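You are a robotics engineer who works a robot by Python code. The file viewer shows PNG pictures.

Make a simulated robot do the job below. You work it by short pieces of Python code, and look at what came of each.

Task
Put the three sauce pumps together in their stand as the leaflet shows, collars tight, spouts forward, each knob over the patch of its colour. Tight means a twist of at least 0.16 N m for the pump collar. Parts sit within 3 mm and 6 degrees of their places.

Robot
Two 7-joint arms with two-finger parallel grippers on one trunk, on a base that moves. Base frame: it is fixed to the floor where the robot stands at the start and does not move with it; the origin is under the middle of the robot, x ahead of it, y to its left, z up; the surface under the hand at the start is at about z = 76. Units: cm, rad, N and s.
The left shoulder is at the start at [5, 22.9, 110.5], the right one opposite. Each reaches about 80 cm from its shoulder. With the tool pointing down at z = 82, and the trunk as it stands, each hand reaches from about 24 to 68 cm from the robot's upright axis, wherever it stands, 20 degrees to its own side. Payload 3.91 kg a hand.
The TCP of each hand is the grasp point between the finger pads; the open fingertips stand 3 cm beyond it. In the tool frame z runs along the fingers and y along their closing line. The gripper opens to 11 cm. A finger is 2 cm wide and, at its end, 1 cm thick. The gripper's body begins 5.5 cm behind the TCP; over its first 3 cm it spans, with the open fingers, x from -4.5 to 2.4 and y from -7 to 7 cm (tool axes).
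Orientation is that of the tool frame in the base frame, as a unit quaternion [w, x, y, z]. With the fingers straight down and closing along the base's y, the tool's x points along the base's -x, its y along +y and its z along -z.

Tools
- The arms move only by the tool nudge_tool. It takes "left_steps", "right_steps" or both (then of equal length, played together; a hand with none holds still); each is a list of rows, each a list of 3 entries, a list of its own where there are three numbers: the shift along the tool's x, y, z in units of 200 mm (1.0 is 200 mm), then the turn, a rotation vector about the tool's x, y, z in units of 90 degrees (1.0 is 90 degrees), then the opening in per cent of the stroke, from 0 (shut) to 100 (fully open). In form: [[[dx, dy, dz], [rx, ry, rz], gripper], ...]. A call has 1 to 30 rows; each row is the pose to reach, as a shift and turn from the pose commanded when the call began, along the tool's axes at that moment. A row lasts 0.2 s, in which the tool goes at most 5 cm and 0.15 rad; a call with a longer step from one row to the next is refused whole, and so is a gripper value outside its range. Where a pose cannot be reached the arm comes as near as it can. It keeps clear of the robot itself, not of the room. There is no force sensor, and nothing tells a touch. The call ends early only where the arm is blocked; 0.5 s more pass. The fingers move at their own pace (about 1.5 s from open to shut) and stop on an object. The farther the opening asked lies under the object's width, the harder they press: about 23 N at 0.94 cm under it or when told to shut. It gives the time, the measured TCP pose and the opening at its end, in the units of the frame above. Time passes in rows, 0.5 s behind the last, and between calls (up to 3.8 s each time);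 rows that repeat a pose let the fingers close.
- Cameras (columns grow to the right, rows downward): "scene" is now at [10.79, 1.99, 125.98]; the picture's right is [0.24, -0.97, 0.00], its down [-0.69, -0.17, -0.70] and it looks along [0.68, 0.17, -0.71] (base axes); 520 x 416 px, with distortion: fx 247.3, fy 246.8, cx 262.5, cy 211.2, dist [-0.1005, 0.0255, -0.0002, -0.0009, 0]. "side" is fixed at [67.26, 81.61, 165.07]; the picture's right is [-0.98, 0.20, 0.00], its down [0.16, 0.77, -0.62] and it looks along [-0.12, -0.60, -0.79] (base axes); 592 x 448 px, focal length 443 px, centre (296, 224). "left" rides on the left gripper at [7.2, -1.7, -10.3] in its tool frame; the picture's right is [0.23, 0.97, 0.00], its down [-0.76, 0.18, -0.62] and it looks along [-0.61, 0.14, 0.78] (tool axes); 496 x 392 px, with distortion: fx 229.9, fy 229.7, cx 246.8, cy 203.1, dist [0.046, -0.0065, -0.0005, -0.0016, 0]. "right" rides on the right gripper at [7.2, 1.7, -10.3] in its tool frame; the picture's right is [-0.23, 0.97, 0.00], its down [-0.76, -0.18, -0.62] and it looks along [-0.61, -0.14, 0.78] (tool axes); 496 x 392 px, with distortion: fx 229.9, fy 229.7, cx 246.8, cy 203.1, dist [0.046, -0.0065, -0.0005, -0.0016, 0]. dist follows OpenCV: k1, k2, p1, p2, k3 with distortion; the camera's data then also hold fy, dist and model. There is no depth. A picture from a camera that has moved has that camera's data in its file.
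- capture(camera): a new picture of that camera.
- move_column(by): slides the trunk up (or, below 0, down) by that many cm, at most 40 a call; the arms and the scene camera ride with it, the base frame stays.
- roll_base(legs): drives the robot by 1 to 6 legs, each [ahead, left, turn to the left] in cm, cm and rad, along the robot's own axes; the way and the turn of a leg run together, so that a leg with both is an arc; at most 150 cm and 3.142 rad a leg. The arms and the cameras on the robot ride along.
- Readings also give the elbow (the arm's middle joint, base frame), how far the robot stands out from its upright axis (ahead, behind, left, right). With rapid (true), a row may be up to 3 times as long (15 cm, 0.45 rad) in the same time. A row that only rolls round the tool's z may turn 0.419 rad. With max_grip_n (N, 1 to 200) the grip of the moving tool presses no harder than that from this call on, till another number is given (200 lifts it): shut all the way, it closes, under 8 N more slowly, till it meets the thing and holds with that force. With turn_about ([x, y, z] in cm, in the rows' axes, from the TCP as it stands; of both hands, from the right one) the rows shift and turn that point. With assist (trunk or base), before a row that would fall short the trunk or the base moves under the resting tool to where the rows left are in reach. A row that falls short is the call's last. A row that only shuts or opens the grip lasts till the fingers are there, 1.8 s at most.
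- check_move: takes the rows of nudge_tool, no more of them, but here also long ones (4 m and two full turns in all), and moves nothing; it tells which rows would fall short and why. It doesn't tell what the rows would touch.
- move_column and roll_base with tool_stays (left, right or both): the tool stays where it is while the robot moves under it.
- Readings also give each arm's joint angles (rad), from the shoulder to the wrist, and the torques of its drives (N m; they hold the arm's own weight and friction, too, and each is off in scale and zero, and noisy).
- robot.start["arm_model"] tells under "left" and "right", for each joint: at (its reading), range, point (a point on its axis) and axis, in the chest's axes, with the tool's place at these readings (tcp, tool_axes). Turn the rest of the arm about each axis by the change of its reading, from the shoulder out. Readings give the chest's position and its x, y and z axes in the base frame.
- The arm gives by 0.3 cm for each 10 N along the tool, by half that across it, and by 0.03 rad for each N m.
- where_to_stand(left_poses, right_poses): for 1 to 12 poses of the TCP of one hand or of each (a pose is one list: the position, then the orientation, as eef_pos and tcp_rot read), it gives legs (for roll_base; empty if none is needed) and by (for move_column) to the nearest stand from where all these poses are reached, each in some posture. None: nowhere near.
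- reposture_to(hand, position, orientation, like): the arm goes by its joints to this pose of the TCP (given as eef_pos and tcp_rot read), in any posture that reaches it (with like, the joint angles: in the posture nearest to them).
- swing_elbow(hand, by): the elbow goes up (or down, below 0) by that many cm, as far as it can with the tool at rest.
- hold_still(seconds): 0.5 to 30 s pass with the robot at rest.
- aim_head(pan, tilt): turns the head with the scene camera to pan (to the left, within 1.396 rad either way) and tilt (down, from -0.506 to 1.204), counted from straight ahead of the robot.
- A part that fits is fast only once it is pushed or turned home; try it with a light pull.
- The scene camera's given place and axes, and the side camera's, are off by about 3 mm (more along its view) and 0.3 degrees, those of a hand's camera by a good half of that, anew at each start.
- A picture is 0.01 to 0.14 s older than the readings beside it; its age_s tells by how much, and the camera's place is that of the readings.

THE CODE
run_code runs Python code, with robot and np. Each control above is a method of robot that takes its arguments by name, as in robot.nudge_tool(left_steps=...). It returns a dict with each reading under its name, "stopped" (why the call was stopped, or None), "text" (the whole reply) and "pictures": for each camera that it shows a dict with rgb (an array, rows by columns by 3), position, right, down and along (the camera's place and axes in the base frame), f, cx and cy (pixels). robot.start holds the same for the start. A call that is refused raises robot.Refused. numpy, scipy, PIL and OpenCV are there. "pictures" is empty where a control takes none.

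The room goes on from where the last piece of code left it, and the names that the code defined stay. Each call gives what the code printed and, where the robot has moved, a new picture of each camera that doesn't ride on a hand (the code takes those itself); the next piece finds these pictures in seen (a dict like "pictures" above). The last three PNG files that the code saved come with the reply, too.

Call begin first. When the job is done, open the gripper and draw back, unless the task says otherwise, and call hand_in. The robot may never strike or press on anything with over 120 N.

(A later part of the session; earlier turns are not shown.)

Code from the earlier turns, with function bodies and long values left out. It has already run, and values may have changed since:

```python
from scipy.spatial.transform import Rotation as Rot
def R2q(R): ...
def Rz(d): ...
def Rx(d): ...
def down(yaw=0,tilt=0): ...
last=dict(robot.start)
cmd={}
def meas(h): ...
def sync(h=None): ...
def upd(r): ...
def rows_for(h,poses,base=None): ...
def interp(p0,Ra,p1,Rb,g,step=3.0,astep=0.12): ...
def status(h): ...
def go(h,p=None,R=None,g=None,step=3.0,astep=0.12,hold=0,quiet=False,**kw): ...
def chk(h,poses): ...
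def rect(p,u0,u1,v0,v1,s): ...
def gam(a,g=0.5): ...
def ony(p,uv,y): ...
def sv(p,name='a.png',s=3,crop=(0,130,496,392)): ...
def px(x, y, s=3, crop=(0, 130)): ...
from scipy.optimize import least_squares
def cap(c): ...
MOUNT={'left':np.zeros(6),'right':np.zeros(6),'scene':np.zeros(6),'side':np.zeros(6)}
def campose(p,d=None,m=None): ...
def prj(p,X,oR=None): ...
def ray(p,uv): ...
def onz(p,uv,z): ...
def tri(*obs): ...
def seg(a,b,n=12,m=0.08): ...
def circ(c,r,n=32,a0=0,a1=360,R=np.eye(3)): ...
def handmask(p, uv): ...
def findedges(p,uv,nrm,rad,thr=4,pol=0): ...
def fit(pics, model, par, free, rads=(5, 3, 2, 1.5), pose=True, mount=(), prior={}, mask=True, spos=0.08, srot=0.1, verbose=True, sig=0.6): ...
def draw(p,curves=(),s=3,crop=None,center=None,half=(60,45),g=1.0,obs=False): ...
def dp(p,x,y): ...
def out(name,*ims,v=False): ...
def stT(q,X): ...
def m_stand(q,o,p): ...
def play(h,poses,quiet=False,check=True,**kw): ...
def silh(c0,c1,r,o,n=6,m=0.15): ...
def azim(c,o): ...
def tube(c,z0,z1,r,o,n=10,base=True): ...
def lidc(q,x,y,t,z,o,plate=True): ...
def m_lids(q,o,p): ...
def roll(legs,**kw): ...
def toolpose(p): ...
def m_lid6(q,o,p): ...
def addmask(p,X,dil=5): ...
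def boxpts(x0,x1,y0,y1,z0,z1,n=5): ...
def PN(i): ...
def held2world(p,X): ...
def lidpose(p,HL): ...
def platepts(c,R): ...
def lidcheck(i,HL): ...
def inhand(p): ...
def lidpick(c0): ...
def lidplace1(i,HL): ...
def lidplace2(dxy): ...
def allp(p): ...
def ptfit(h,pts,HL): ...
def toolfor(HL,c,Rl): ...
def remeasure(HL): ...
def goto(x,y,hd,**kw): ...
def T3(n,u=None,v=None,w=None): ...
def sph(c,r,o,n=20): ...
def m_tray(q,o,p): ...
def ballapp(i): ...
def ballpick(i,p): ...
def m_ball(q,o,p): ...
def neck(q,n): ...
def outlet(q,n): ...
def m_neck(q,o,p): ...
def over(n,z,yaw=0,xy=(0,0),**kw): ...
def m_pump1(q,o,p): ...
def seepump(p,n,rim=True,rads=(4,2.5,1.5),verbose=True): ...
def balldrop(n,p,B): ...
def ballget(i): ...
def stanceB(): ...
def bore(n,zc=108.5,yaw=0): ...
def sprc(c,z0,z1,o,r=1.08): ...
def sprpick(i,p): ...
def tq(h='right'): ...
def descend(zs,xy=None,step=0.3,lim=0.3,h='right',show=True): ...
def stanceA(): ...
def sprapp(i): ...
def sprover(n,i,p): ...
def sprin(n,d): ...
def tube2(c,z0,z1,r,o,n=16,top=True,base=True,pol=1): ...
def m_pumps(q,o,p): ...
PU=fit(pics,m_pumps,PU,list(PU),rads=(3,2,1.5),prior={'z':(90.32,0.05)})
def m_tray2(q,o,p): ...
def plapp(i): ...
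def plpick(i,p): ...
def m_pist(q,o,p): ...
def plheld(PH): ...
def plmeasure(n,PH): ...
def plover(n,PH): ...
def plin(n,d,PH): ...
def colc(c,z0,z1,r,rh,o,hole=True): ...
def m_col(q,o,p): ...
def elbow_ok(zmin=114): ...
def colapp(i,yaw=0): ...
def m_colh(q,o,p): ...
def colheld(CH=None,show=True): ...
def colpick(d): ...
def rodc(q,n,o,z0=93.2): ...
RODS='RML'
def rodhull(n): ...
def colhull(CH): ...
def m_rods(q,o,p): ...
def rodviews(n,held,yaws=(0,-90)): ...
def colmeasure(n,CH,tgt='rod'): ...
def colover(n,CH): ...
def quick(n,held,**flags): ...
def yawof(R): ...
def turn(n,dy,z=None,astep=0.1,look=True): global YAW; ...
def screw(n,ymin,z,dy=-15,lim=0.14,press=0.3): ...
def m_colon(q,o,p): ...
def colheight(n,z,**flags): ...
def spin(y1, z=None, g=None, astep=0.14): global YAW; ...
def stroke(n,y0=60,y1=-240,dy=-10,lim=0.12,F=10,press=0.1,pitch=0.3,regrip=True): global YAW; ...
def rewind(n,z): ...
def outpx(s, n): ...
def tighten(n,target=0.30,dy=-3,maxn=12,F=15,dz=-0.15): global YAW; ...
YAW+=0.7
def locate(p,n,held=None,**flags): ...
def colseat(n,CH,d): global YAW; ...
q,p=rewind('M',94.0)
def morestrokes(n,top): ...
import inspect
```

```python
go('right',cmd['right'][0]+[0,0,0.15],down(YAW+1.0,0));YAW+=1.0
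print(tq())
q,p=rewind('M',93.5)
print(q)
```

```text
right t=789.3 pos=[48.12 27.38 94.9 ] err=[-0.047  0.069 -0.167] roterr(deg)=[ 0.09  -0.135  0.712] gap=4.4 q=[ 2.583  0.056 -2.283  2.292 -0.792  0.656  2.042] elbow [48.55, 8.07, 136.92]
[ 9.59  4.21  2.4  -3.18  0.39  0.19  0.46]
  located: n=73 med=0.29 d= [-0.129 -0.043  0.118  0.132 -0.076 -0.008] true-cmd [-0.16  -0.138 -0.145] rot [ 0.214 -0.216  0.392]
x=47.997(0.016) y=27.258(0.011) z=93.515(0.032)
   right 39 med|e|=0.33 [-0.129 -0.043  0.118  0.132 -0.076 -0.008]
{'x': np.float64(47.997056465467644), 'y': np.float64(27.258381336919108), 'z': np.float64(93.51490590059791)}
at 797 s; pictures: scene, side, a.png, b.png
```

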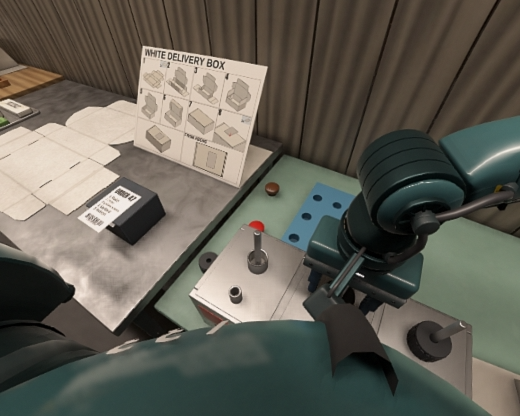

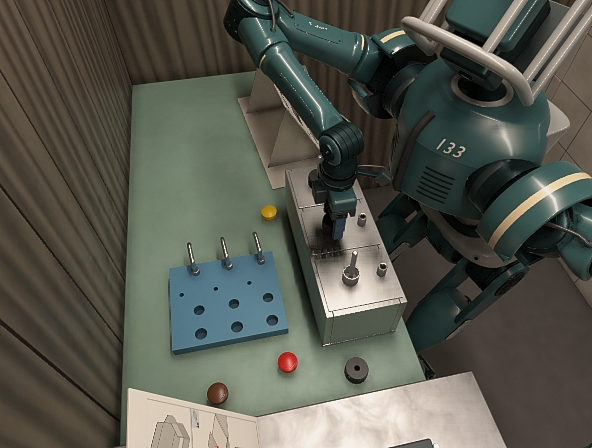

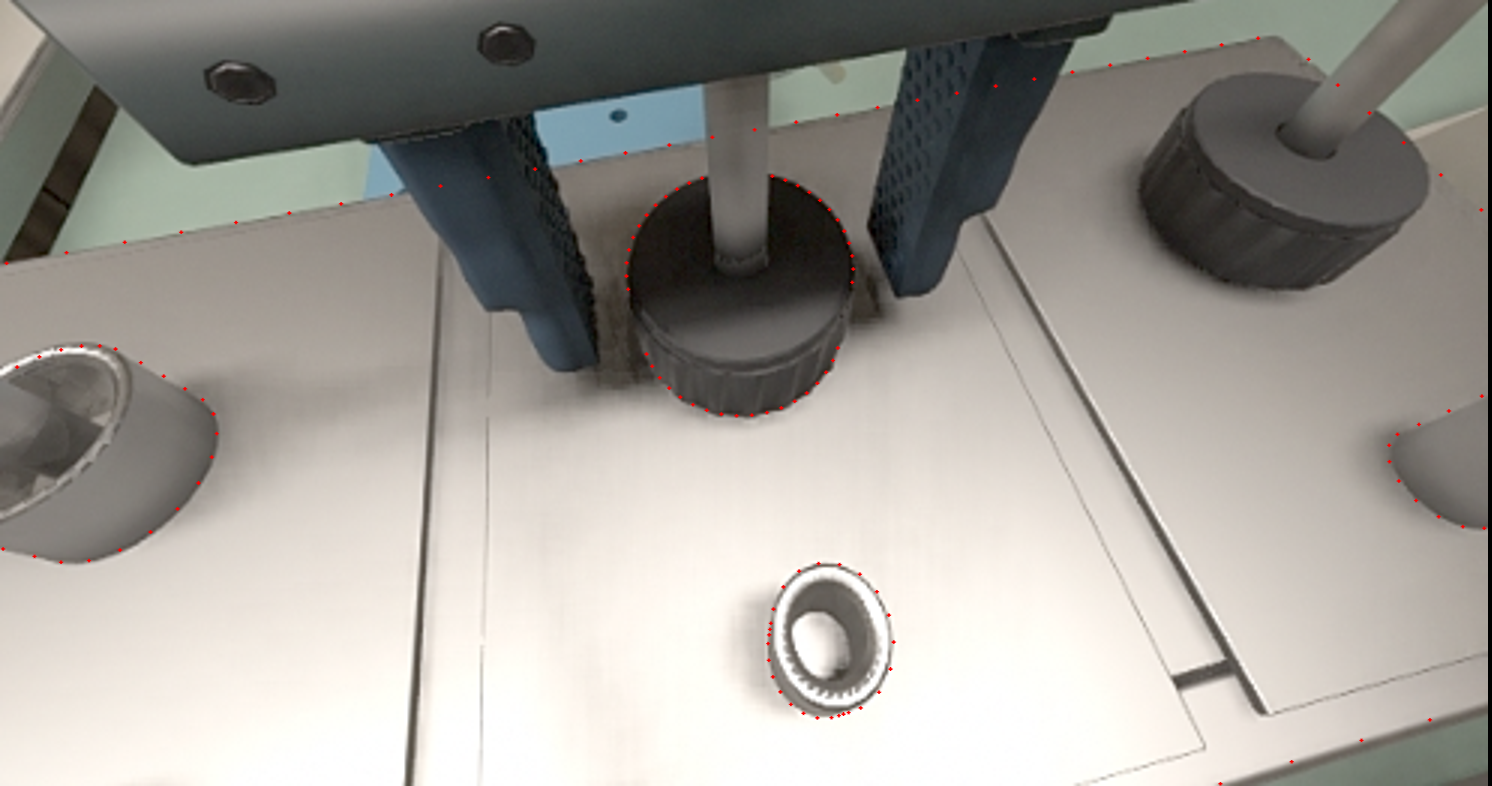

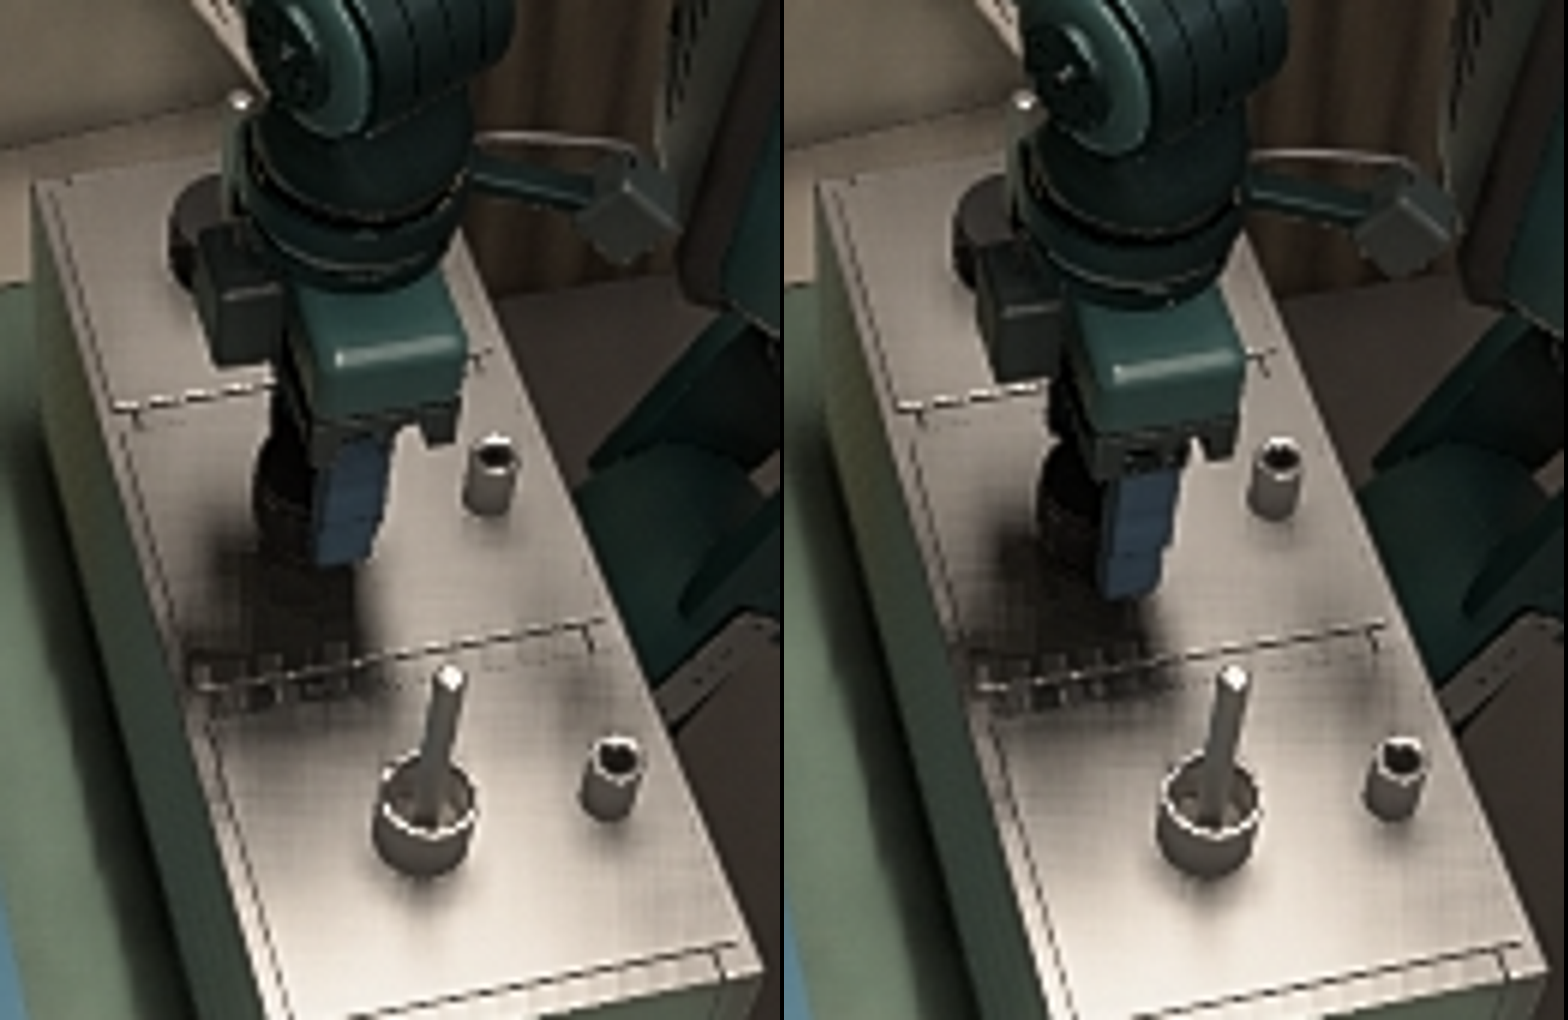

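```python
go('right',cmd['right'][0]*[1,1,0]+[0,0,106],step=1.5)
print(status('left'),last['left_elbow'])
print({k:v for k,v in last.items() if k not in('text',)})
am=robot.start['arm_model']
print(am['left'])
```

```text
chest axes': [[0.9745, 0.2245, 0.0], [-0.2245, 0.9745, 0.0], [0.0, 0.0, 1.0]], 'head pan, tilt': [0.298, 0.85], 'pictures': {'scene': {'position': array([ 10.79,   1.99, 125.98]), 'right': array([ 0.245, -0.97 ,  0.   ]), 'down': array([-0.69 , -0.174, -0.702]), 'along': array([ 0.681,  0.172, -0.712]), 'f': 247.3, 'cx': 262.5, 'cy': 211.2, 'fy': 246.8, 'dist': array([-0.101,  0.025, -0.   , -0.001,  0.   ]), 'model': 'radial', 'age_s': 0.033, 'rgb': array([[[72, 60, 50],
        [74, 62, 51],
        [81, 68, 57],
        ...,
        [ 9, 15, 13],
        [ 9, 16, 13],
        [10, 16, 13]],

       [[73, 63, 53],
        [71, 60, 50],
        [75, 63, 52],
        ...,
        [ 9, 16, 14],
        [ 9, 16, 14],
        [ 8, 14, 12]],

       [[73, 67, 58],
        [70, 63, 53],
        [70, 61, 50],
        ...,
        [ 8, 15, 13],
        [ 8, 15, 13],
        [10, 15, 14]],

       ...,

       [[41, 46, 43],
        [38, 43, 41],
        [37, 42, 40],
        ...,
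        [48, 38, 31],
        [47, 38, 31],
        [47, 39, 31]],

       [[40, 46, 44],
        [35, 40, 38],
        [28, 34, 32],
        ...,
        [47, 38, 31],
        [48, 40, 32],
        [48, 40, 33]],

       [[28, 35, 33],
        [25, 32, 30],
        [24, 31, 29],
        ...,
        [48, 40, 33],
        [49, 41, 33],
        [50, 42, 34]]], shape=(416, 520, 3), dtype=uint8)}, 'right': {'position': array([ 27.99,   0.51, 119.95]), 'right': array([0.229, 0.974, 0.001]), 'down': array([ 0.761, -0.179,  0.623]), 'along': array([ 0.607, -0.142, -0.782]), 'f': 229.9, 'cx': 246.8, 'cy': 203.1, 'fy': 229.7, 'dist': array([ 0.046, -0.006, -0.001, -0.002,  0.   ]), 'model': 'radial', 'age_s': 0.03, 'rgb': array([[[66, 56, 44],
        [65, 56, 44],
        [64, 55, 43],
        ...,
        [45, 43, 39],
        [44, 41, 37],
        [48, 44, 40]],

       [[64, 55, 44],
        [64, 55, 44],
        [64, 55, 44],
        ...,
        [52, 52, 46],
        [56, 56, 49],
        [64, 64, 57]],

       [[64, 55, 45],
        [64, 55, 44],
        [63, 54, 44],
        ...,
        [65, 67, 58],
        [67, 69, 60],
        [69, 72, 62]],

       ...,

       [[13, 21, 20],
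        [12, 21, 20],
        [13, 22, 20],
        ...,
        [12, 23, 23],
        [14, 25, 24],
        [14, 25, 24]],

       [[12, 20, 19],
        [13, 22, 20],
        [11, 21, 19],
        ...,
        [13, 24, 24],
        [14, 25, 23],
        [14, 26, 23]],

       [[13, 22, 20],
        [11, 21, 20],
        [11, 21, 20],
        ...,
        [13, 24, 23],
        [13, 25, 21],
        [13, 25, 21]]], shape=(392, 496, 3), dtype=uint8)}, 'left': {'position': array([ 15.87,  24.82, 124.99]), 'right': array([-0.227,  0.974, -0.   ]), 'down': array([0.761, 0.177, 0.624]), 'along': array([ 0.607,  0.141, -0.782]), 'f': 229.9, 'cx': 246.8, 'cy': 203.1, 'fy': 229.7, 'dist': array([ 0.046, -0.006, -0.001, -0.002,  0.   ]), 'model': 'radial', 'age_s': 0.025, 'rgb': array([[[ 58,  48,  38],
        [ 57,  48,  38],
        [ 57,  47,  37],
        ...,
        [109,  96,  86],
        [108,  95,  85],
        [109,  96,  86]],

       [[ 59,  48,  39],
        [ 61,  50,  41],
        [ 59,  49,  39],
        ...,
        [107,  95,  85],
        [108,  95,  85],
        [108,  96,  86]],

       [[ 62,  50,  40],
        [ 62,  50,  41],
        [ 63,  52,  42],
        ...,
        [108,  95,  86],
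        [108,  95,  85],
        [108,  95,  85]],

       ...,

       [[ 33,  38,  34],
        [ 34,  40,  36],
        [ 33,  38,  34],
        ...,
        [ 40,  41,  35],
        [ 41,  42,  37],
        [ 40,  41,  36]],

       [[ 33,  39,  35],
        [ 33,  39,  35],
        [ 34,  39,  36],
        ...,
        [ 42,  43,  37],
        [ 41,  42,  37],
        [ 40,  41,  36]],

       [[ 32,  38,  34],
        [ 33,  39,  35],
        [ 32,  38,  35],
        ...,
        [ 42,  43,  37],
        [ 42,  43,  37],
        [ 41,  42,  36]]], shape=(392, 496, 3), dtype=uint8)}, 'side': {'position': array([ 67.26,  81.61, 165.07]), 'right': array([-0.98 ,  0.202,  0.   ]), 'down': array([ 0.159,  0.772, -0.616]), 'along': array([-0.124, -0.603, -0.788]), 'f': 443.1, 'cx': 296.0, 'cy': 224.0, 'age_s': 0.085, 'rgb': array([[[ 95,  82,  67],
        [ 87,  75,  61],
        [ 80,  69,  56],
        ...,
        [101,  91,  79],
        [100,  90,  78],
        [103,  92,  81]],

       [[ 99,  85,  69],
        [ 92,  79,  65],
        [ 86,  74,  60],
        ...,
        [101,  91,  78],
        [103,  93,  80],
        [105,  93,  81]],

       [[100,  85,  69],
        [ 94,  80,  65],
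        [ 88,  75,  61],
        ...,
        [101,  90,  76],
        [105,  94,  81],
        [ 85,  74,  62]],

       ...,

       [[ 73,  64,  53],
        [ 73,  65,  52],
        [ 72,  63,  50],
        ...,
        [ 70,  62,  55],
        [ 70,  64,  57],
        [ 68,  63,  57]],

       [[ 77,  67,  56],
        [ 75,  66,  53],
        [ 74,  65,  53],
        ...,
        [ 70,  63,  56],
        [ 69,  63,  56],
        [ 69,  63,  57]],

       [[ 78,  68,  56],
        [ 78,  68,  56],
        [ 78,  67,  55],
        ...,
        [ 69,  63,  57],
        [ 70,  63,  58],
        [ 69,  62,  57]]], shape=(448, 592, 3), dtype=uint8)}}, 'arm_model': {'left': {'at': [0.30735, 2.26579, 0.40492, 2.25898, -0.58765, 1.62054, -2.38901], 'range': [[-1.15192, 2.96706], [-0.40143, 2.56563], [-2.56563, 2.56563], [0.03491, 2.51327], [-2.86234, 2.86234], [-2.00713, 2.00713], [-3.00197, 3.00197]], 'point': [[5.0, 16.46, 0.0], [5.0, 22.9, 0.0], [3.2, 30.04, 5.68], [0.56, 46.2, 20.06], [8.26, 40.52, 22.2], [23.13, 26.59, 23.21], [23.13, 26.59, 17.71]], 'axis': [[0.0, -1.0, 0.0], [0.9531, 0.0, 0.3026], [0.1938, -0.768, -0.6104], [0.589, 0.5886, -0.5537], [-0.7291, 0.6826, -0.0498], [0.6835, 0.73, 0.0001], [-0.0002, 0.0001, 1.0]], 'slides': [False, False, False, False, False, False, False], 'tcp': [23.13, 26.59, 4.21], 'tool_axes': [[-1.0, -0.0001, -0.0002], [-0.0001, 1.0, -0.0001], [0.0002, -0.0001, -1.0]]}, 'right': {'at': [1.88949, 0.29042, -1.32418, 1.78128, -1.18997, 1.82177, -1.56277], 'range': [[-1.15192, 2.96706], [-0.40143, 2.56563], [-2.56563, 2.56563], [0.03491, 2.51327], [-2.86234, 2.86234], [-2.00713, 2.00713], [-3.00197, 3.00197]], 'point': [[5.0, -16.46, 0.0], [5.0, -22.9, 0.0], [13.46, -25.56, 2.79], [33.58, -29.92, 9.94], [35.37, -20.79, 13.05], [35.23, -1.04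, 18.13], [35.23, -1.03, 12.63]], 'axis': [[0.0, -1.0, 0.0], [0.3133, 0.0, -0.9497], [0.9099, -0.2864, 0.3002], [-0.3702, -0.2339, 0.899], [-0.007, 0.9685, 0.249], [-1.0, -0.0072, -0.0002], [0.0002, 0.0008, -1.0]], 'slides': [False, False, False, False, False, False, False], 'tcp': [35.23, -1.02, -0.87], 'tool_axes': [[-1.0, 0.0008, -0.0002], [0.0008, 1.0, 0.0008], [0.0002, 0.0008, -1.0]]}}, "right joints allow a turn about the tool's z of": [4.887, -1.92], "left joints allow a turn about the tool's z of": [0.0, -6.283], 'left hand out of reach, approached as far as the arm can': 'row 5 (row 5: joint 1, 7 at its end (1 is at the shoulder); short by 2.2 cm and 0.122 rad)', 'stopped in leg 2': "the robot was blocked (the scanner: something stands in the base's way); the commanded pose is now the measured one"}
{'at': [0.30735, 2.26579, 0.40492, 2.25898, -0.58765, 1.62054, -2.38901], 'range': [[-1.15192, 2.96706], [-0.40143, 2.56563], [-2.56563, 2.56563], [0.03491, 2.51327], [-2.86234, 2.86234], [-2.00713, 2.00713], [-3.00197, 3.00197]], 'point': [[5.0, 16.46, 0.0], [5.0, 22.9, 0.0], [3.2, 30.04, 5.68], [0.56, 46.2, 20.06], [8.26, 40.52, 22.2], [23.13, 26.59, 23.21], [23.13, 26.59, 17.71]], 'axis': [[0.0, -1.0, 0.0], [0.9531, 0.0, 0.3026], [0.1938, -0.768, -0.6104], [0.589, 0.5886, -0.5537], [-0.7291, 0.6826, -0.0498], [0.6835, 0.73, 0.0001], [-0.0002, 0.0001, 1.0]], 'slides': [False, False, False, False, False, False, False], 'tcp': [23.13, 26.59, 4.21], 'tool_axes': [[-1.0, -0.0001, -0.0002], [-0.0001, 1.0, -0.0001], [0.0002, -0.0001, -1.0]]}
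at 799 s; pictures: scene, side
```

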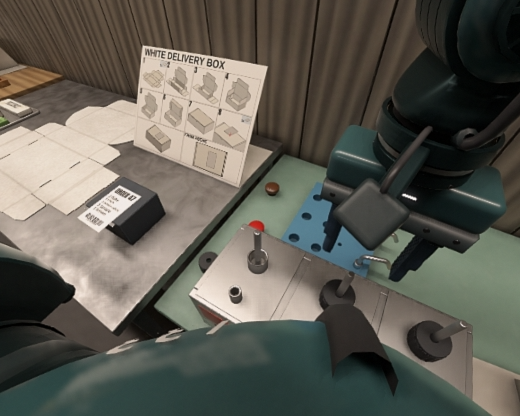

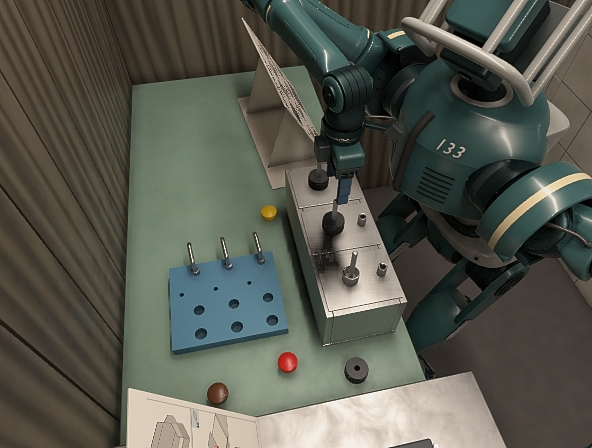

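```python
print(status('left'),last['left_elbow']);print(status('right'),last['right_elbow'])
print([k for k in last.keys()])
print(last['robot x, y, heading'],[ (k,last[k]) for k in last if 'chest' in k or 'column' in k or 'trunk' in k or 'stands' in k])
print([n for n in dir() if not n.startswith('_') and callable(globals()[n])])
```

```text
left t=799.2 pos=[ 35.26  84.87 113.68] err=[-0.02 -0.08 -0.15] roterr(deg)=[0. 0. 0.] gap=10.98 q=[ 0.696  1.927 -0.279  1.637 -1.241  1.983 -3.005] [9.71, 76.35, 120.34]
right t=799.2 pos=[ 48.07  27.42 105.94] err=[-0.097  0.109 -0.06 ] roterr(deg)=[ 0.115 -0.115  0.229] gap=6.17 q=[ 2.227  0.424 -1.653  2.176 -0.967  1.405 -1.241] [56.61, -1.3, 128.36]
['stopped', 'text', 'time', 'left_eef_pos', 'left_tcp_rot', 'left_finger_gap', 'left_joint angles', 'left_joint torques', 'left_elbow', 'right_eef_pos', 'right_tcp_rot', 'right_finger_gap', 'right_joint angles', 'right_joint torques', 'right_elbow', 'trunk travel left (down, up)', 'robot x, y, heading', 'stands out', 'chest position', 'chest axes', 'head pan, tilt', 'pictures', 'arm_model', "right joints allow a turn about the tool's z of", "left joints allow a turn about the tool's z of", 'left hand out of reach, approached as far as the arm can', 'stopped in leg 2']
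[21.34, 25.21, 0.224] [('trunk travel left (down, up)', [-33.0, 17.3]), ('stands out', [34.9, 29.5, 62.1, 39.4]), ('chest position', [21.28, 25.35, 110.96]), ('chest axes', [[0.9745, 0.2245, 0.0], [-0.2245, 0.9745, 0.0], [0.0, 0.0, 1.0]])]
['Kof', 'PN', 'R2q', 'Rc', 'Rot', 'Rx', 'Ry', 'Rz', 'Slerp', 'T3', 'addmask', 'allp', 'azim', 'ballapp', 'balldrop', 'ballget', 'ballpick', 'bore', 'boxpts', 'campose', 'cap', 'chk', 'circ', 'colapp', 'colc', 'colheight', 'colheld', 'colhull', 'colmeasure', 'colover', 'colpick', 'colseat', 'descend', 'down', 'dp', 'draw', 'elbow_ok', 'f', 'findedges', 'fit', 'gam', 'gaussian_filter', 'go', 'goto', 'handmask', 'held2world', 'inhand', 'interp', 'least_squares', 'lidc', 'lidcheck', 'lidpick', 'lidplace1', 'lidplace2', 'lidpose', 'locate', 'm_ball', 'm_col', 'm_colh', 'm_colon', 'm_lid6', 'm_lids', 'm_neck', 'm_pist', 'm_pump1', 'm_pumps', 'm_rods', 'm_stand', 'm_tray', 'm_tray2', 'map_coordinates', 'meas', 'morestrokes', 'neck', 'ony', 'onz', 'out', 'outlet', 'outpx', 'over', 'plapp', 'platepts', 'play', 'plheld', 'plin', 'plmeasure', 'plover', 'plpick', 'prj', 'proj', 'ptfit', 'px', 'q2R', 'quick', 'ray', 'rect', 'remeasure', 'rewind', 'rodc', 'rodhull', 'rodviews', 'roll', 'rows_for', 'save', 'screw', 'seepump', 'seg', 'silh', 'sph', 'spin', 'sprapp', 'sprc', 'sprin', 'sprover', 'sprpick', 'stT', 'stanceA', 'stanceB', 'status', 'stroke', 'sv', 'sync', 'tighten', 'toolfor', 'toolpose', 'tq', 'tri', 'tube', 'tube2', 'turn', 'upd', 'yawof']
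at 799 s; pictures: none, as the robot has not moved
```

```python
AM=robot.start['arm_model']
def FK(h,q,base=None):
    a=AM[h];P=np.array(a['point'],float);A=np.array(a['axis'],float);d=np.array(q)-a['at']
    R=np.eye(3);t=np.zeros(3);pts=[]
    for i in range(7):
        pts.append(R@P[i]+t)
        Ri=Rot.from_rotvec(A[i]/np.linalg.norm(A[i])*d[i]).as_matrix()
        t=R@(P[i]-Ri@P[i])+t;R=R@Ri
    p=R@np.array(a['tcp'])+t;T=R@np.array(a['tool_axes']).T
    if base is None: c=np.array(last['chest position']);C=np.array(last['chest axes']).T
    else: c=np.array([base[0],base[1],base[3]]);C=Rz(base[2])
    return C@p+c,C@T,np.array(pts)@C.T+c
for h in('left','right'):
    p,T,pts=FK(h,last[h+'_joint angles']);print(h,p,meas(h)[0],np.degrees(Rot.from_matrix(T@meas(h)[1].T).magnitude()));print(pts)
def IK(h,p,R,base=None,q0=None,fix=None):
    rg=np.array(AM[h]['range'])
    def res(q):
        a,T,pts=FK(h,q,base);r=[(a-p),20*Rot.from_matrix(T@R.T).as_rotvec(),0.01*(q-q0)]
        return np.concatenate(r)
    S=least_squares(res,np.clip(q0,rg[:,0]+1e-3,rg[:,1]-1e-3),bounds=(rg[:,0],rg[:,1]),max_nfev=60)
    return S.x,np.abs(S.fun[:6]).max()
rng=np.random.default_rng(0)
def sols(h,p,R,base,n=25):
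    rg=np.array(AM[h]['range']);o=[]
    for k in range(n):
        q,e=IK(h,np.array(p,float),R,base,rng.uniform(rg[:,0],rg[:,1]))
        if e<0.1: o.append((q,FK(h,q,base)[2][3],np.minimum(q-rg[:,0],rg[:,1]-q).min()))
    return sorted(o,key=lambda s:-s[1][2])
for base in[(21,19,0,111),(19,5,0,111)]:
    print(base)
    for q,e,m in sols('left',[49.2,53.4,80.1],down(-90,0),base): print('  ',np.round(q,2),np.round(e,0),round(m,2))
```

```text
left [ 35.251  85.01  113.666] [ 35.26  84.87 113.68] 0.0563119635549249
[[ 22.457  42.513 110.96 ]
 [ 21.011  48.789 110.96 ]
 [ 17.029  56.814 113.453]
 [  9.448  76.134 120.1  ]
 [ 17.202  80.193 124.52 ]
 [ 35.263  85.057 132.666]
 [ 35.26   85.043 127.166]]
right [ 48.233  27.432 105.765] [ 48.07  27.42 105.94] 0.1613392837231779
[[ 29.848  10.432 110.96 ]
 [ 31.294   4.156 110.96 ]
 [ 38.696   1.939 116.129]
 [ 56.296  -1.309 128.566]
 [ 54.714   8.362 128.112]
 [ 48.189  27.392 124.765]
 [ 48.2    27.407 119.265]]
(21, 19, 0, 111)
   [-0.75  2.54 -0.21  2.3   1.35 -0.27 -0.36] [ 45.  60. 128.] 0.03
   [ 2.07 -0.18  2.57  2.3   1.78  0.6  -0.4 ] [ 54.  37. 124.] 0.0
   [ 2.07 -0.18  2.57  2.3   1.78  0.6  -0.4 ] [ 54.  37. 124.] 0.0
   [ 2.02 -0.25  2.52  2.3  -1.36 -0.68  2.77] [ 54.  35. 123.] 0.05
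   [ 2.02 -0.25  2.51  2.3   1.79  0.68 -0.37] [ 54.  35. 123.] 0.05
   [ 1.89 -0.4   2.38  2.3  -1.32 -0.88  2.84] [ 54.  31. 119.] 0.0
   [-0.89  1.66  0.38  2.3  -1.89  1.15  2.43] [ 30.  73. 112.] 0.21
   [ 2.07  1.51 -2.57  2.3  -1.9   1.18  2.42] [ 30.  73. 111.] 0.0
   [ 1.74  1.53 -2.23  2.3  -1.9   1.21  2.41] [ 29.  73. 110.] 0.21
   [-0.22  1.4  -0.17  2.3  -1.97  1.4   2.33] [ 27.  72. 105.] 0.21
   [-0.29  1.21 -0.01  2.3   1.1  -1.57 -0.89] [ 25.  71. 100.] 0.21
   [-0.28  0.99  0.08  2.3   1.   -1.77 -1.  ] [23. 68. 94.] 0.21
   [-0.27  0.95  0.09  2.3  -2.17  1.81  2.11] [23. 67. 93.] 0.2
   [-0.27  0.94  0.1   2.3   0.97 -1.81 -1.03] [23. 67. 93.] 0.2
(19, 5, 0, 111)
   [-0.8   2.57 -0.55  1.94  0.2   0.26  0.6 ] [ 43.  46. 128.] 0.0
   [ 1.98  0.15  2.32  1.94  1.37  0.69 -0.27] [ 52.  34. 122.] 0.24
   [-0.22  1.91 -0.48  1.94  1.68 -0.8  -1.29] [ 28.  57. 120.] 0.57
   [ 1.85  0.04  2.21  1.94 -1.63 -0.87  2.84] [ 54.  31. 118.] 0.16
   [ 1.81  0.01  2.18  1.94  1.55  0.93 -0.3 ] [ 54.  30. 117.] 0.39
   [ 1.36  1.69 -1.78  1.94  1.44 -1.17 -1.3 ] [ 22.  59. 111.] 0.57
   [ 1.6   1.7  -1.99  1.94 -1.72  1.21  1.84] [ 22.  59. 110.] 0.57
   [ 1.8   1.72 -2.17  1.94 -1.74  1.24  1.83] [ 21.  59. 109.] 0.39
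   [ 1.93  1.73 -2.28  1.94  1.38 -1.26 -1.31] [ 21.  59. 109.] 0.28
   [ 1.43 -0.17  1.85  1.94 -1.33 -1.35  2.89] [ 55.  25. 106.] 0.11
   [-0.9   1.34  0.62  1.94 -1.81  1.35  1.81] [ 20.  58. 106.] 0.25
   [-0.8   1.3   0.55  1.94 -1.84  1.4   1.8 ] [ 20.  58. 105.] 0.35
   [ 1.38 -0.18  1.8   1.94  1.84  1.4  -0.24] [ 54.  24. 105.] 0.22
   [ 1.23 -0.2   1.66  1.94  1.94  1.55 -0.19] [ 53.  24. 100.] 0.2
   [-0.2   0.73  0.49  1.94 -2.33  1.97  1.48] [21. 49. 89.] 0.03
at 799 s; pictures: none, as the robot has not moved
```

```python
qL=np.array(last['left_joint angles'])
def near(h,p,R,q0,base=None):
    q,e=IK(h,np.array(p,float),R,base,np.array(q0,float));rg=np.array(AM[h]['range'])
    print(np.round(p,1),'yaw %.0f'%yawof(R),'q',np.round(q,2),'err %.2f'%e,'elbow',np.round(FK(h,q,base)[2][3],0),'margin %.2f'%np.minimum(q-rg[:,0],rg[:,1]-q).min());return q
q=qL
for p,y in[([40,75,112],60),([45,65,108],120),([49.2,56,105],200),([49.2,53.4,100],270),([49.2,53.4,90],270),([49.2,53.4,80.1],270),([49.2,53.4,104],270),([47.9,40.1,105],270),([47.9,40.1,95],270),([47.9,40.1,95],180),([47.9,40.1,95],90),([47.9,40.1,95],0),([47.9,40.1,95],-30)]:
    q=near('left',p,down(y,0),q)
s=cap('side');sc=cap('scene')
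out('a.png',draw(sc,[],3))
```

```text
[ 40  75 112] yaw 60 q [ 0.44  2.09 -0.12  1.93 -1.    1.71 -2.07] err 0.00 elbow [ 10.  74. 126.] margin 0.29
[ 45  65 108] yaw 120 q [ 0.1   2.51 -0.02  2.13 -0.68  1.21 -0.95] err 0.00 elbow [ 16.  67. 136.] margin 0.06
[ 49.2  56.  105. ] yaw -160 q [-0.18  2.57  0.34  2.18 -0.69  1.09  0.78] err 0.00 elbow [ 24.  66. 137.] margin 0.00
[ 49.2  53.4 100. ] yaw -90 q [-0.35  2.57  0.43  2.26 -0.84  0.96  2.2 ] err 0.00 elbow [ 28.  67. 135.] margin 0.00
[49.2 53.4 90. ] yaw -90 q [-0.67  2.57  0.41  2.3  -1.23  0.75  2.47] err 0.00 elbow [ 35.  69. 131.] margin 0.00
[49.2 53.4 80.1] yaw -90 q [-1.04  2.57  0.44  2.21 -1.66  0.67  2.77] err 0.00 elbow [ 41.  70. 123.] margin 0.00
[ 49.2  53.4 104. ] yaw -90 q [-0.51  2.29  0.8   2.21 -0.98  1.33  2.37] err 0.00 elbow [ 27.  73. 129.] margin 0.28
[ 47.9  40.1 105. ] yaw -90 q [-0.9   2.57  1.4   2.2  -1.    1.42  2.88] err 0.00 elbow [ 39.  68. 127.] margin 0.00
[47.9 40.1 95. ] yaw -90 q [-1.15  2.57  1.29  2.32 -1.34  1.29  3.  ] err 0.33 elbow [ 42.  69. 121.] margin 0.00
[47.9 40.1 95. ] yaw 180 q [-1.15  2.57  1.29  2.32 -1.34  1.29  1.43] err 0.33 elbow [ 42.  69. 121.] margin 0.00
[47.9 40.1 95. ] yaw 90 q [-1.15  2.57  1.29  2.32 -1.34  1.29 -0.14] err 0.33 elbow [ 42.  69. 121.] margin 0.00
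[47.9 40.1 95. ] yaw -0 q [-1.15  2.57  1.29  2.32 -1.34  1.29 -1.71] err 0.33 elbow [ 42.  69. 121.] margin 0.00
[47.9 40.1 95. ] yaw -30 q [-1.15  2.57  1.29  2.32 -1.34  1.29 -2.23] err 0.33 elbow [ 42.  69. 121.] margin 0.00
at 799 s; pictures: a.png
```

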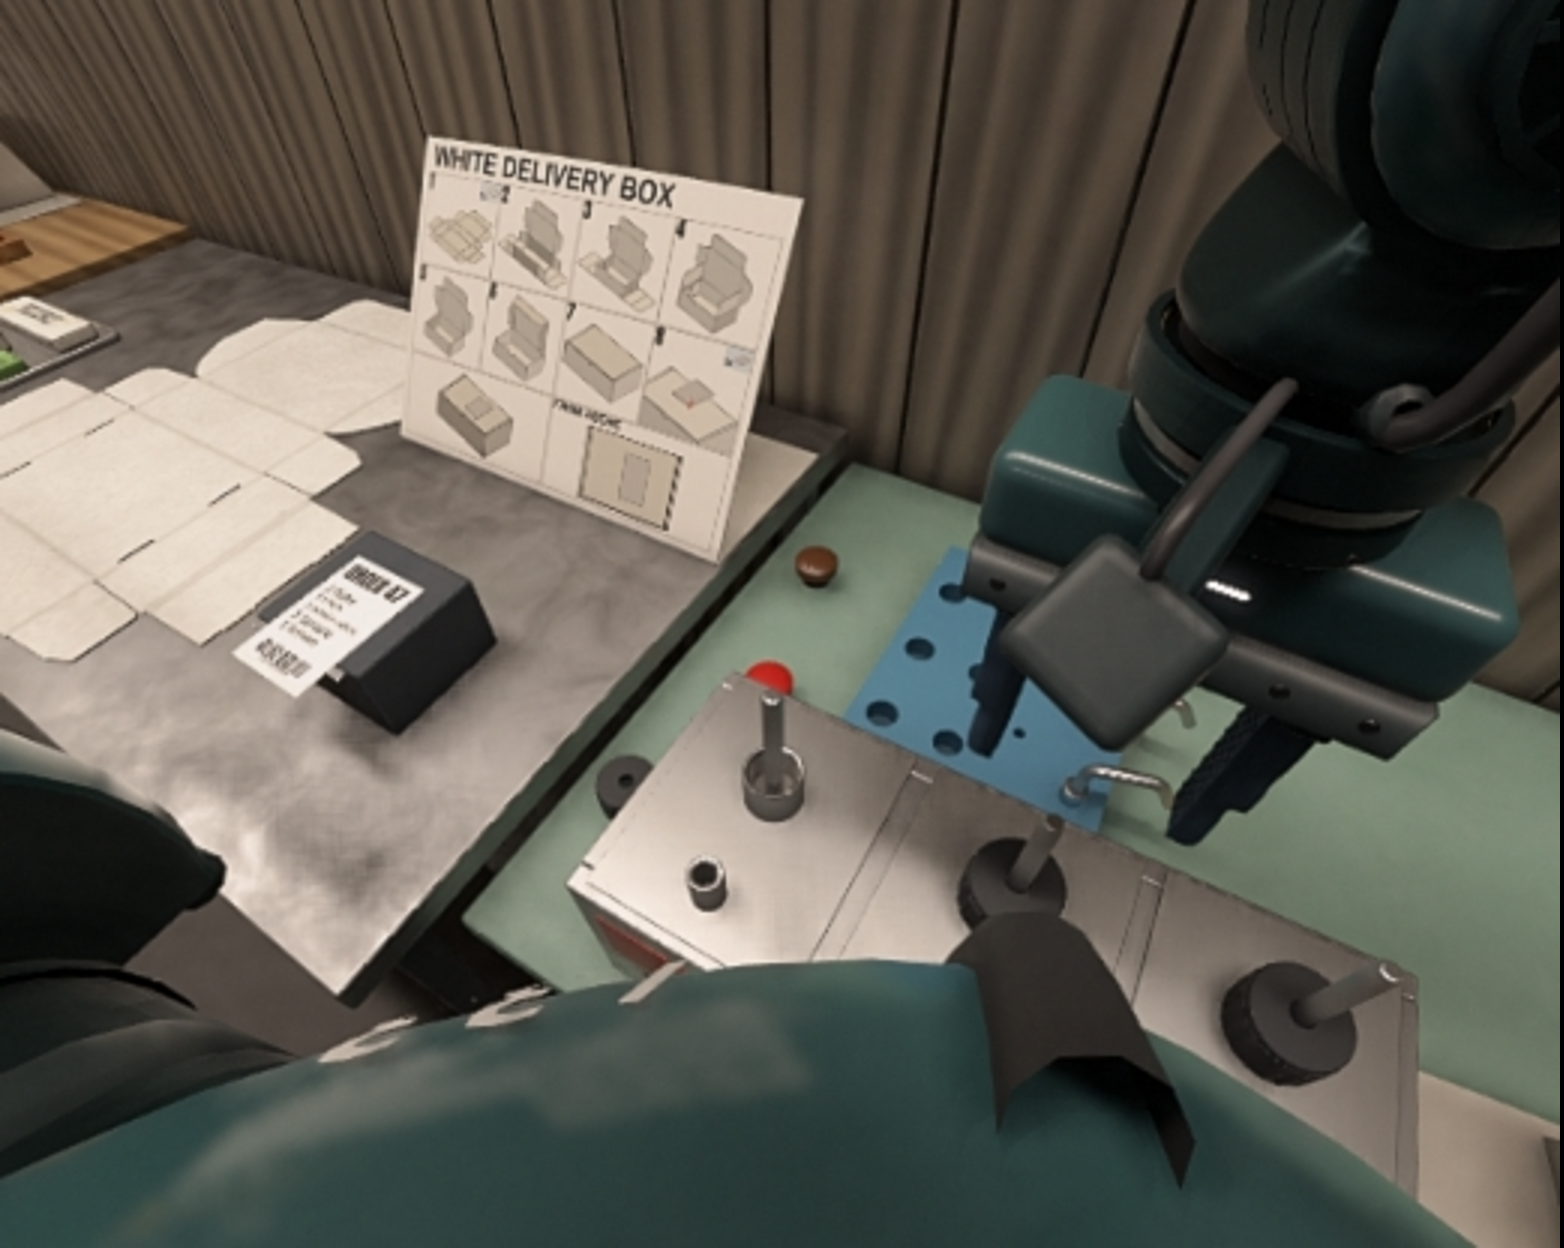

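```python
q=np.array([2.1,1.0,-1.8,2.2,-1.2,1.5,-0.8]);Q=[]
for p,y in[([46,60,112],60),([49.2,54,105],180),([49.2,54,105],270),([49.2,53.4,90],270),([49.2,53.4,80.1],270),([49.2,53.4,104],270),([47.9,40.1,105],270),([47.9,40.1,95],270),([47.9,40.1,95],180),([47.9,40.1,95],90),([47.9,40.1,95],0),([47.9,40.1,95],-60)]:
    q=near('left',p,down(y,0),q);Q.append(q)
for s in np.linspace(0,1,9):
    p,T,pts=FK('left',qL*(1-s)+Q[0]*s);print(np.round(p),np.round(T[:,2],2),'elbow',np.round(pts[3]),'wrist',np.round(pts[5]))
for uv in[(428,137),(803,200),(717,562),(402,435),(395,733),(497,640),(470,582),(370,532),(338,997),(848,432)]:
    u=dp(sc,*uv);print(uv,np.round(onz(sc,u,79),1),np.round(onz(sc,u,86),1),np.round(onz(sc,u,105),1))
```

```text
[ 46  60 112] yaw 60 q [ 2.28  1.18 -1.65  2.1  -1.03  1.92 -1.32] err 0.00 elbow [ 25.  78. 120.] margin 0.09
[ 49.2  54.  105. ] yaw 180 q [ 2.33  0.99 -1.96  2.19 -1.09  1.57  0.89] err 0.00 elbow [ 29.  76. 123.] margin 0.32
[ 49.2  54.  105. ] yaw -90 q [ 2.6   0.9  -2.27  2.19 -0.99  1.4   2.37] err 0.00 elbow [ 27.  74. 128.] margin 0.29
[49.2 53.4 90. ] yaw -90 q [ 2.25  0.84 -2.43  2.3  -1.43  1.06  2.57] err 0.00 elbow [ 33.  74. 123.] margin 0.14
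[49.2 53.4 80.1] yaw -90 q [ 1.96  0.76 -2.49  2.21 -1.74  0.89  2.73] err 0.00 elbow [ 38.  74. 118.] margin 0.07
[ 49.2  53.4 104. ] yaw -90 q [ 2.39  0.96 -2.06  2.21 -1.08  1.49  2.46] err 0.00 elbow [ 29.  76. 124.] margin 0.30
[ 47.9  40.1 105. ] yaw -90 q [ 2.36  0.55 -1.87  2.2  -0.94  1.33  2.82] err 0.00 elbow [ 37.  67. 130.] margin 0.19
[47.9 40.1 95. ] yaw -90 q [ 2.19  0.48 -2.04  2.31 -1.24  1.11  2.96] err 0.00 elbow [ 41.  67. 127.] margin 0.04
[47.9 40.1 95. ] yaw 180 q [ 2.02  0.54 -1.88  2.31 -1.32  1.28  1.44] err 0.00 elbow [ 42.  68. 122.] margin 0.21
[47.9 40.1 95. ] yaw 90 q [ 1.65  0.58 -1.52  2.31 -1.46  1.59 -0.07] err 0.00 elbow [ 44.  70. 113.] margin 0.21
[47.9 40.1 95. ] yaw -0 q [ 1.6   0.58 -1.48  2.31 -1.48  1.63 -1.64] err 0.00 elbow [ 44.  70. 112.] margin 0.21
[47.9 40.1 95. ] yaw -60 q [ 1.58  0.58 -1.46  2.31 -1.49  1.65 -2.69] err 0.00 elbow [ 44.  70. 111.] margin 0.21
[ 35.  85. 114.] [-0. -0. -1.] elbow [  9.  76. 120.] wrist [ 35.  85. 133.]
[ 37.  83. 111.] [ 0.04 -0.1  -0.99] elbow [ 10.  77. 117.] wrist [ 36.  85. 130.]
[ 39.  80. 109.] [ 0.07 -0.18 -0.98] elbow [ 11.  78. 114.] wrist [ 38.  84. 128.]
[ 42.  77. 108.] [ 0.08 -0.24 -0.97] elbow [ 14.  79. 113.] wrist [ 40.  81. 127.]
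[ 44.  73. 108.] [ 0.07 -0.26 -0.96] elbow [ 16.  79. 112.] wrist [ 43.  78. 127.]
[ 46.  69. 109.] [ 0.05 -0.25 -0.97] elbow [ 19.  80. 112.] wrist [ 45.  74. 127.]
[ 46.  66. 110.] [ 0.03 -0.2  -0.98] elbow [ 22.  80. 114.] wrist [ 46.  69. 129.]
[ 47.  62. 111.] [ 0.01 -0.11 -0.99] elbow [ 24.  79. 117.] wrist [ 46.  65. 130.]
[ 46.  60. 112.] [ 0.  0. -1.] elbow [ 25.  78. 120.] wrist [ 46.  60. 131.]
(428, 137) [162.  206.5  79. ] [142.5 180.2  86. ] [ 89.6 108.9 105. ]
(803, 200) [161.8 102.4  79. ] [142.3  91.6  86. ] [ 89.5  62.3 105. ]
(717, 562) [71.1 60.7 79. ] [65.1 56.1 86. ] [ 48.9  43.6 105. ]
(402, 435) [ 70.9 104.5  79. ] [64.9 93.4 86. ] [ 48.8  63.2 105. ]
(395, 733) [42.6 71.8 79. ] [40.8 65.6 86. ] [ 36.1  48.6 105. ]
(497, 640) [53.7 71.7 79. ] [50.3 65.4 86. ] [ 41.1  48.5 105. ]
(470, 582) [57.6 79.  79. ] [53.6 71.7 86. ] [ 42.8  51.8 105. ]
(370, 532) [57.5 93.4 79. ] [53.6 84.  86. ] [ 42.8  58.3 105. ]
(338, 997) [27.1 59.6 79. ] [27.7 55.1 86. ] [ 29.2  43.1 105. ]
(848, 432) [96.3 59.9 79. ] [86.5 55.5 86. ] [ 60.1  43.3 105. ]
at 799 s; pictures: none, as the robot has not moved
```

```python
go('right',[55,8,112],down(-10,0));elbow_ok(116)
R=down(70,0)
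qq=near('left',[46,60,110],R,Q[0])
r=robot.reposture_to(hand='left',position=[46,60,110],orientation=[float(v) for v in R2q(R)],like=[float(v) for v in qq]);upd(r);print(r['stopped'])
cmd['left']=(np.array([46,60,110.]),R);print(status('left'),last['left_elbow'],last['chest position'])
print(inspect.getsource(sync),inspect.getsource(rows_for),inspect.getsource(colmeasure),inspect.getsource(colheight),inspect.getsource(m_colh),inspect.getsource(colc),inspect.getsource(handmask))
```

```text
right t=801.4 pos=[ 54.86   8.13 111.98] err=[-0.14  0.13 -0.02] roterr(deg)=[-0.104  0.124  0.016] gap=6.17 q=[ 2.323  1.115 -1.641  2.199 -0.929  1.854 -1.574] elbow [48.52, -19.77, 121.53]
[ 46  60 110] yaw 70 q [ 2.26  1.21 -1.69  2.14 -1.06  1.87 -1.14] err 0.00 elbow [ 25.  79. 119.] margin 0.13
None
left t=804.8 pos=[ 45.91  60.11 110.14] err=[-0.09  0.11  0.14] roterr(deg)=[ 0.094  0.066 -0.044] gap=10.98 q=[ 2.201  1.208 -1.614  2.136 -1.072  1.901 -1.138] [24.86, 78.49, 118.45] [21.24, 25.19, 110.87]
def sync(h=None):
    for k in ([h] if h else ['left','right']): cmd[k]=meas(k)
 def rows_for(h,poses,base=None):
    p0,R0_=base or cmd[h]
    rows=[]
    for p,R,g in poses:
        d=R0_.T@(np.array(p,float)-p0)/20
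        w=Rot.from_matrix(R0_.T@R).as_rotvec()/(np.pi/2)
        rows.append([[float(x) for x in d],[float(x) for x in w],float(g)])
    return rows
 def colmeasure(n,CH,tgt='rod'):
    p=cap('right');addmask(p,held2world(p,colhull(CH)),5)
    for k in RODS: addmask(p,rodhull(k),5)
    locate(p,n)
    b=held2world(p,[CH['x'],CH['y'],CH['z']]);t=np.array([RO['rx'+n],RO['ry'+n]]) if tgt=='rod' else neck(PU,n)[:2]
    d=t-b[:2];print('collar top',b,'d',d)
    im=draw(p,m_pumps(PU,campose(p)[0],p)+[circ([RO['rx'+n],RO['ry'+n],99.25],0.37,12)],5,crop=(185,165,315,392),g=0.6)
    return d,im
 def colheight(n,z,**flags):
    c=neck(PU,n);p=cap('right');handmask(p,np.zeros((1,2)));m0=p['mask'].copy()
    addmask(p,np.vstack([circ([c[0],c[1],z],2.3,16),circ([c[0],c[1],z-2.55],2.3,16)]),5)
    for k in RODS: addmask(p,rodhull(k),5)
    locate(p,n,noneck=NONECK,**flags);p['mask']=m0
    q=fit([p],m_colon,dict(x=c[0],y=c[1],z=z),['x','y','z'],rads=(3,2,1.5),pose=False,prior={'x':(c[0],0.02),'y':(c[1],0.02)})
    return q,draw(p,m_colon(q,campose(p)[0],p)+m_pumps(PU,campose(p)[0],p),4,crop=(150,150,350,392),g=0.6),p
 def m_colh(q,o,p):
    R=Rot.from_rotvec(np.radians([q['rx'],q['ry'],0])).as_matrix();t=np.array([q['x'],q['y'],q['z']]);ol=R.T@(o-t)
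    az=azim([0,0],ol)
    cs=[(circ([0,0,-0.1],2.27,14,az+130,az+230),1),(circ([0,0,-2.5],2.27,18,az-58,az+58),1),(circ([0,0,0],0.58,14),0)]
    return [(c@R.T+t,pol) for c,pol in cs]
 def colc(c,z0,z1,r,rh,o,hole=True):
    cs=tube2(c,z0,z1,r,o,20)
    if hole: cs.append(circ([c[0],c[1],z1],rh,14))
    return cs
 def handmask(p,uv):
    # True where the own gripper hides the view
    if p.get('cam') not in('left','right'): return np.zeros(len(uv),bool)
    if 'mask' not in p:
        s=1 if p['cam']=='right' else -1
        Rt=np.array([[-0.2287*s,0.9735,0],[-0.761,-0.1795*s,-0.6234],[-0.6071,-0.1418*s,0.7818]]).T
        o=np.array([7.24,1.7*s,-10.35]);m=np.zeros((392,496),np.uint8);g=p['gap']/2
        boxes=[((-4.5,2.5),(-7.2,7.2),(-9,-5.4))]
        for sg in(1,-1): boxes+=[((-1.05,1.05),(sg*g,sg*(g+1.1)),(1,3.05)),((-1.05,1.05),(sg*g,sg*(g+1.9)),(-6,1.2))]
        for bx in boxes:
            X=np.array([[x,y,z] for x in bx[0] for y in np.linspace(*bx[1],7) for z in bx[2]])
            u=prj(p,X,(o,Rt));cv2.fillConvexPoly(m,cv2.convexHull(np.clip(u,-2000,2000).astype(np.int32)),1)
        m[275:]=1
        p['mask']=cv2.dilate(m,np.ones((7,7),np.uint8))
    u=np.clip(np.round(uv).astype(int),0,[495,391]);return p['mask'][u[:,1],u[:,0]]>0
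at 805 s; pictures: scene, side
```

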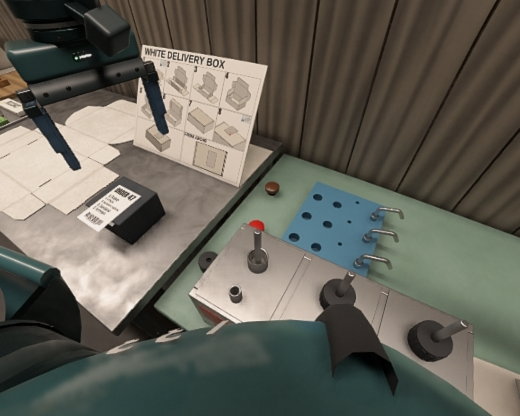

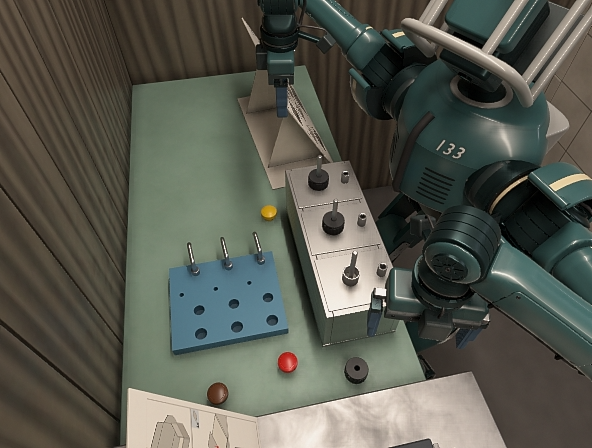

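```python
SRC={}
for f in [tighten,rewind,stroke,morestrokes,colapp,colpick,colheld,rodviews,colover,colseat,colmeasure,colheight,over,spin,quick,bore,descend]:
    s=inspect.getsource(f);SRC[f.__name__]=s
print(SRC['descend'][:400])
for k,s in SRC.items():
    if k=='descend': continue
    s=s.replace("'right_finger_gap'","H+'_finger_gap'").replace("'right'","H").replace("tq()","tq(H)").replace("descend([101.3,100.9,100.4,99,97.5],","descend([101.3,100.9,100.4,99,97.5],h=H,")
    exec(s)
H='left'
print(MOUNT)
go('left',[50,46,107],down(70,0),quiet=True)
LP=[]
for yaw in(70,0,-45):
    c=np.array([PU['xL'],PU['yL'],105.5])+Rz(yaw)@[4.5,0,0]
    go('left',c,down(yaw,0),step=2.5,hold=1)
    p=cap('left');handmask(p,np.zeros((1,2)))
    for k in RODS: addmask(p,rodhull(k),5)
    locate(p,'L');LP.append(p)
out('a.png',*[draw(p,m_pumps(PU,campose(p)[0],p),2.2,g=0.8) for p in LP],v=True)
```

```text
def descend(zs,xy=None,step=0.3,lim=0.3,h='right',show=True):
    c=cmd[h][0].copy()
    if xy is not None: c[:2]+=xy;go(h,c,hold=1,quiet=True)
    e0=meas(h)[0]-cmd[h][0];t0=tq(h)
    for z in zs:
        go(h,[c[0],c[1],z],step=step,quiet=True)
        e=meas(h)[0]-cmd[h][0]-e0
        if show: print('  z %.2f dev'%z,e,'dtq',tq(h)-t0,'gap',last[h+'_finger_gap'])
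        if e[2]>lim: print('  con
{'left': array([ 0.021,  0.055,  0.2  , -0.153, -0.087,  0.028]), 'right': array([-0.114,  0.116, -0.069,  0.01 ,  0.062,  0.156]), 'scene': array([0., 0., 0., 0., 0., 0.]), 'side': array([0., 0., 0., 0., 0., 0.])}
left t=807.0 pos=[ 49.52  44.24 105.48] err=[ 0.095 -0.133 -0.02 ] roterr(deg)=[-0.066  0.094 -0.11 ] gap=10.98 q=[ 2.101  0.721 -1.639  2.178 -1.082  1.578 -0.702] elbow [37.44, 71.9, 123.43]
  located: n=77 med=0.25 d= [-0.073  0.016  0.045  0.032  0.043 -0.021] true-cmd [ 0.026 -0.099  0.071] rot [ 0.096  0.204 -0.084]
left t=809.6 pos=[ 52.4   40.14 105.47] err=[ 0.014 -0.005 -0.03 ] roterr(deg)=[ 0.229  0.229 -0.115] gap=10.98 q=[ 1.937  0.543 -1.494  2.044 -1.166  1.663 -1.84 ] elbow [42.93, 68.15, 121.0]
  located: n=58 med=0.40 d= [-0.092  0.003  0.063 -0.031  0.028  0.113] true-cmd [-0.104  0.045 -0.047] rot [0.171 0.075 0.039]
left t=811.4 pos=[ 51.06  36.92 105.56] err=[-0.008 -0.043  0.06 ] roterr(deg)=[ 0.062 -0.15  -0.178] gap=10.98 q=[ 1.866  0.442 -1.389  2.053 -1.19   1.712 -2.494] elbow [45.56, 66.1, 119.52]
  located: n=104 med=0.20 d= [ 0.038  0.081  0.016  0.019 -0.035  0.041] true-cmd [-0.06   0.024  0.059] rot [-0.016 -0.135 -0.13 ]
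at 811 s; pictures: scene, side, a.png
```

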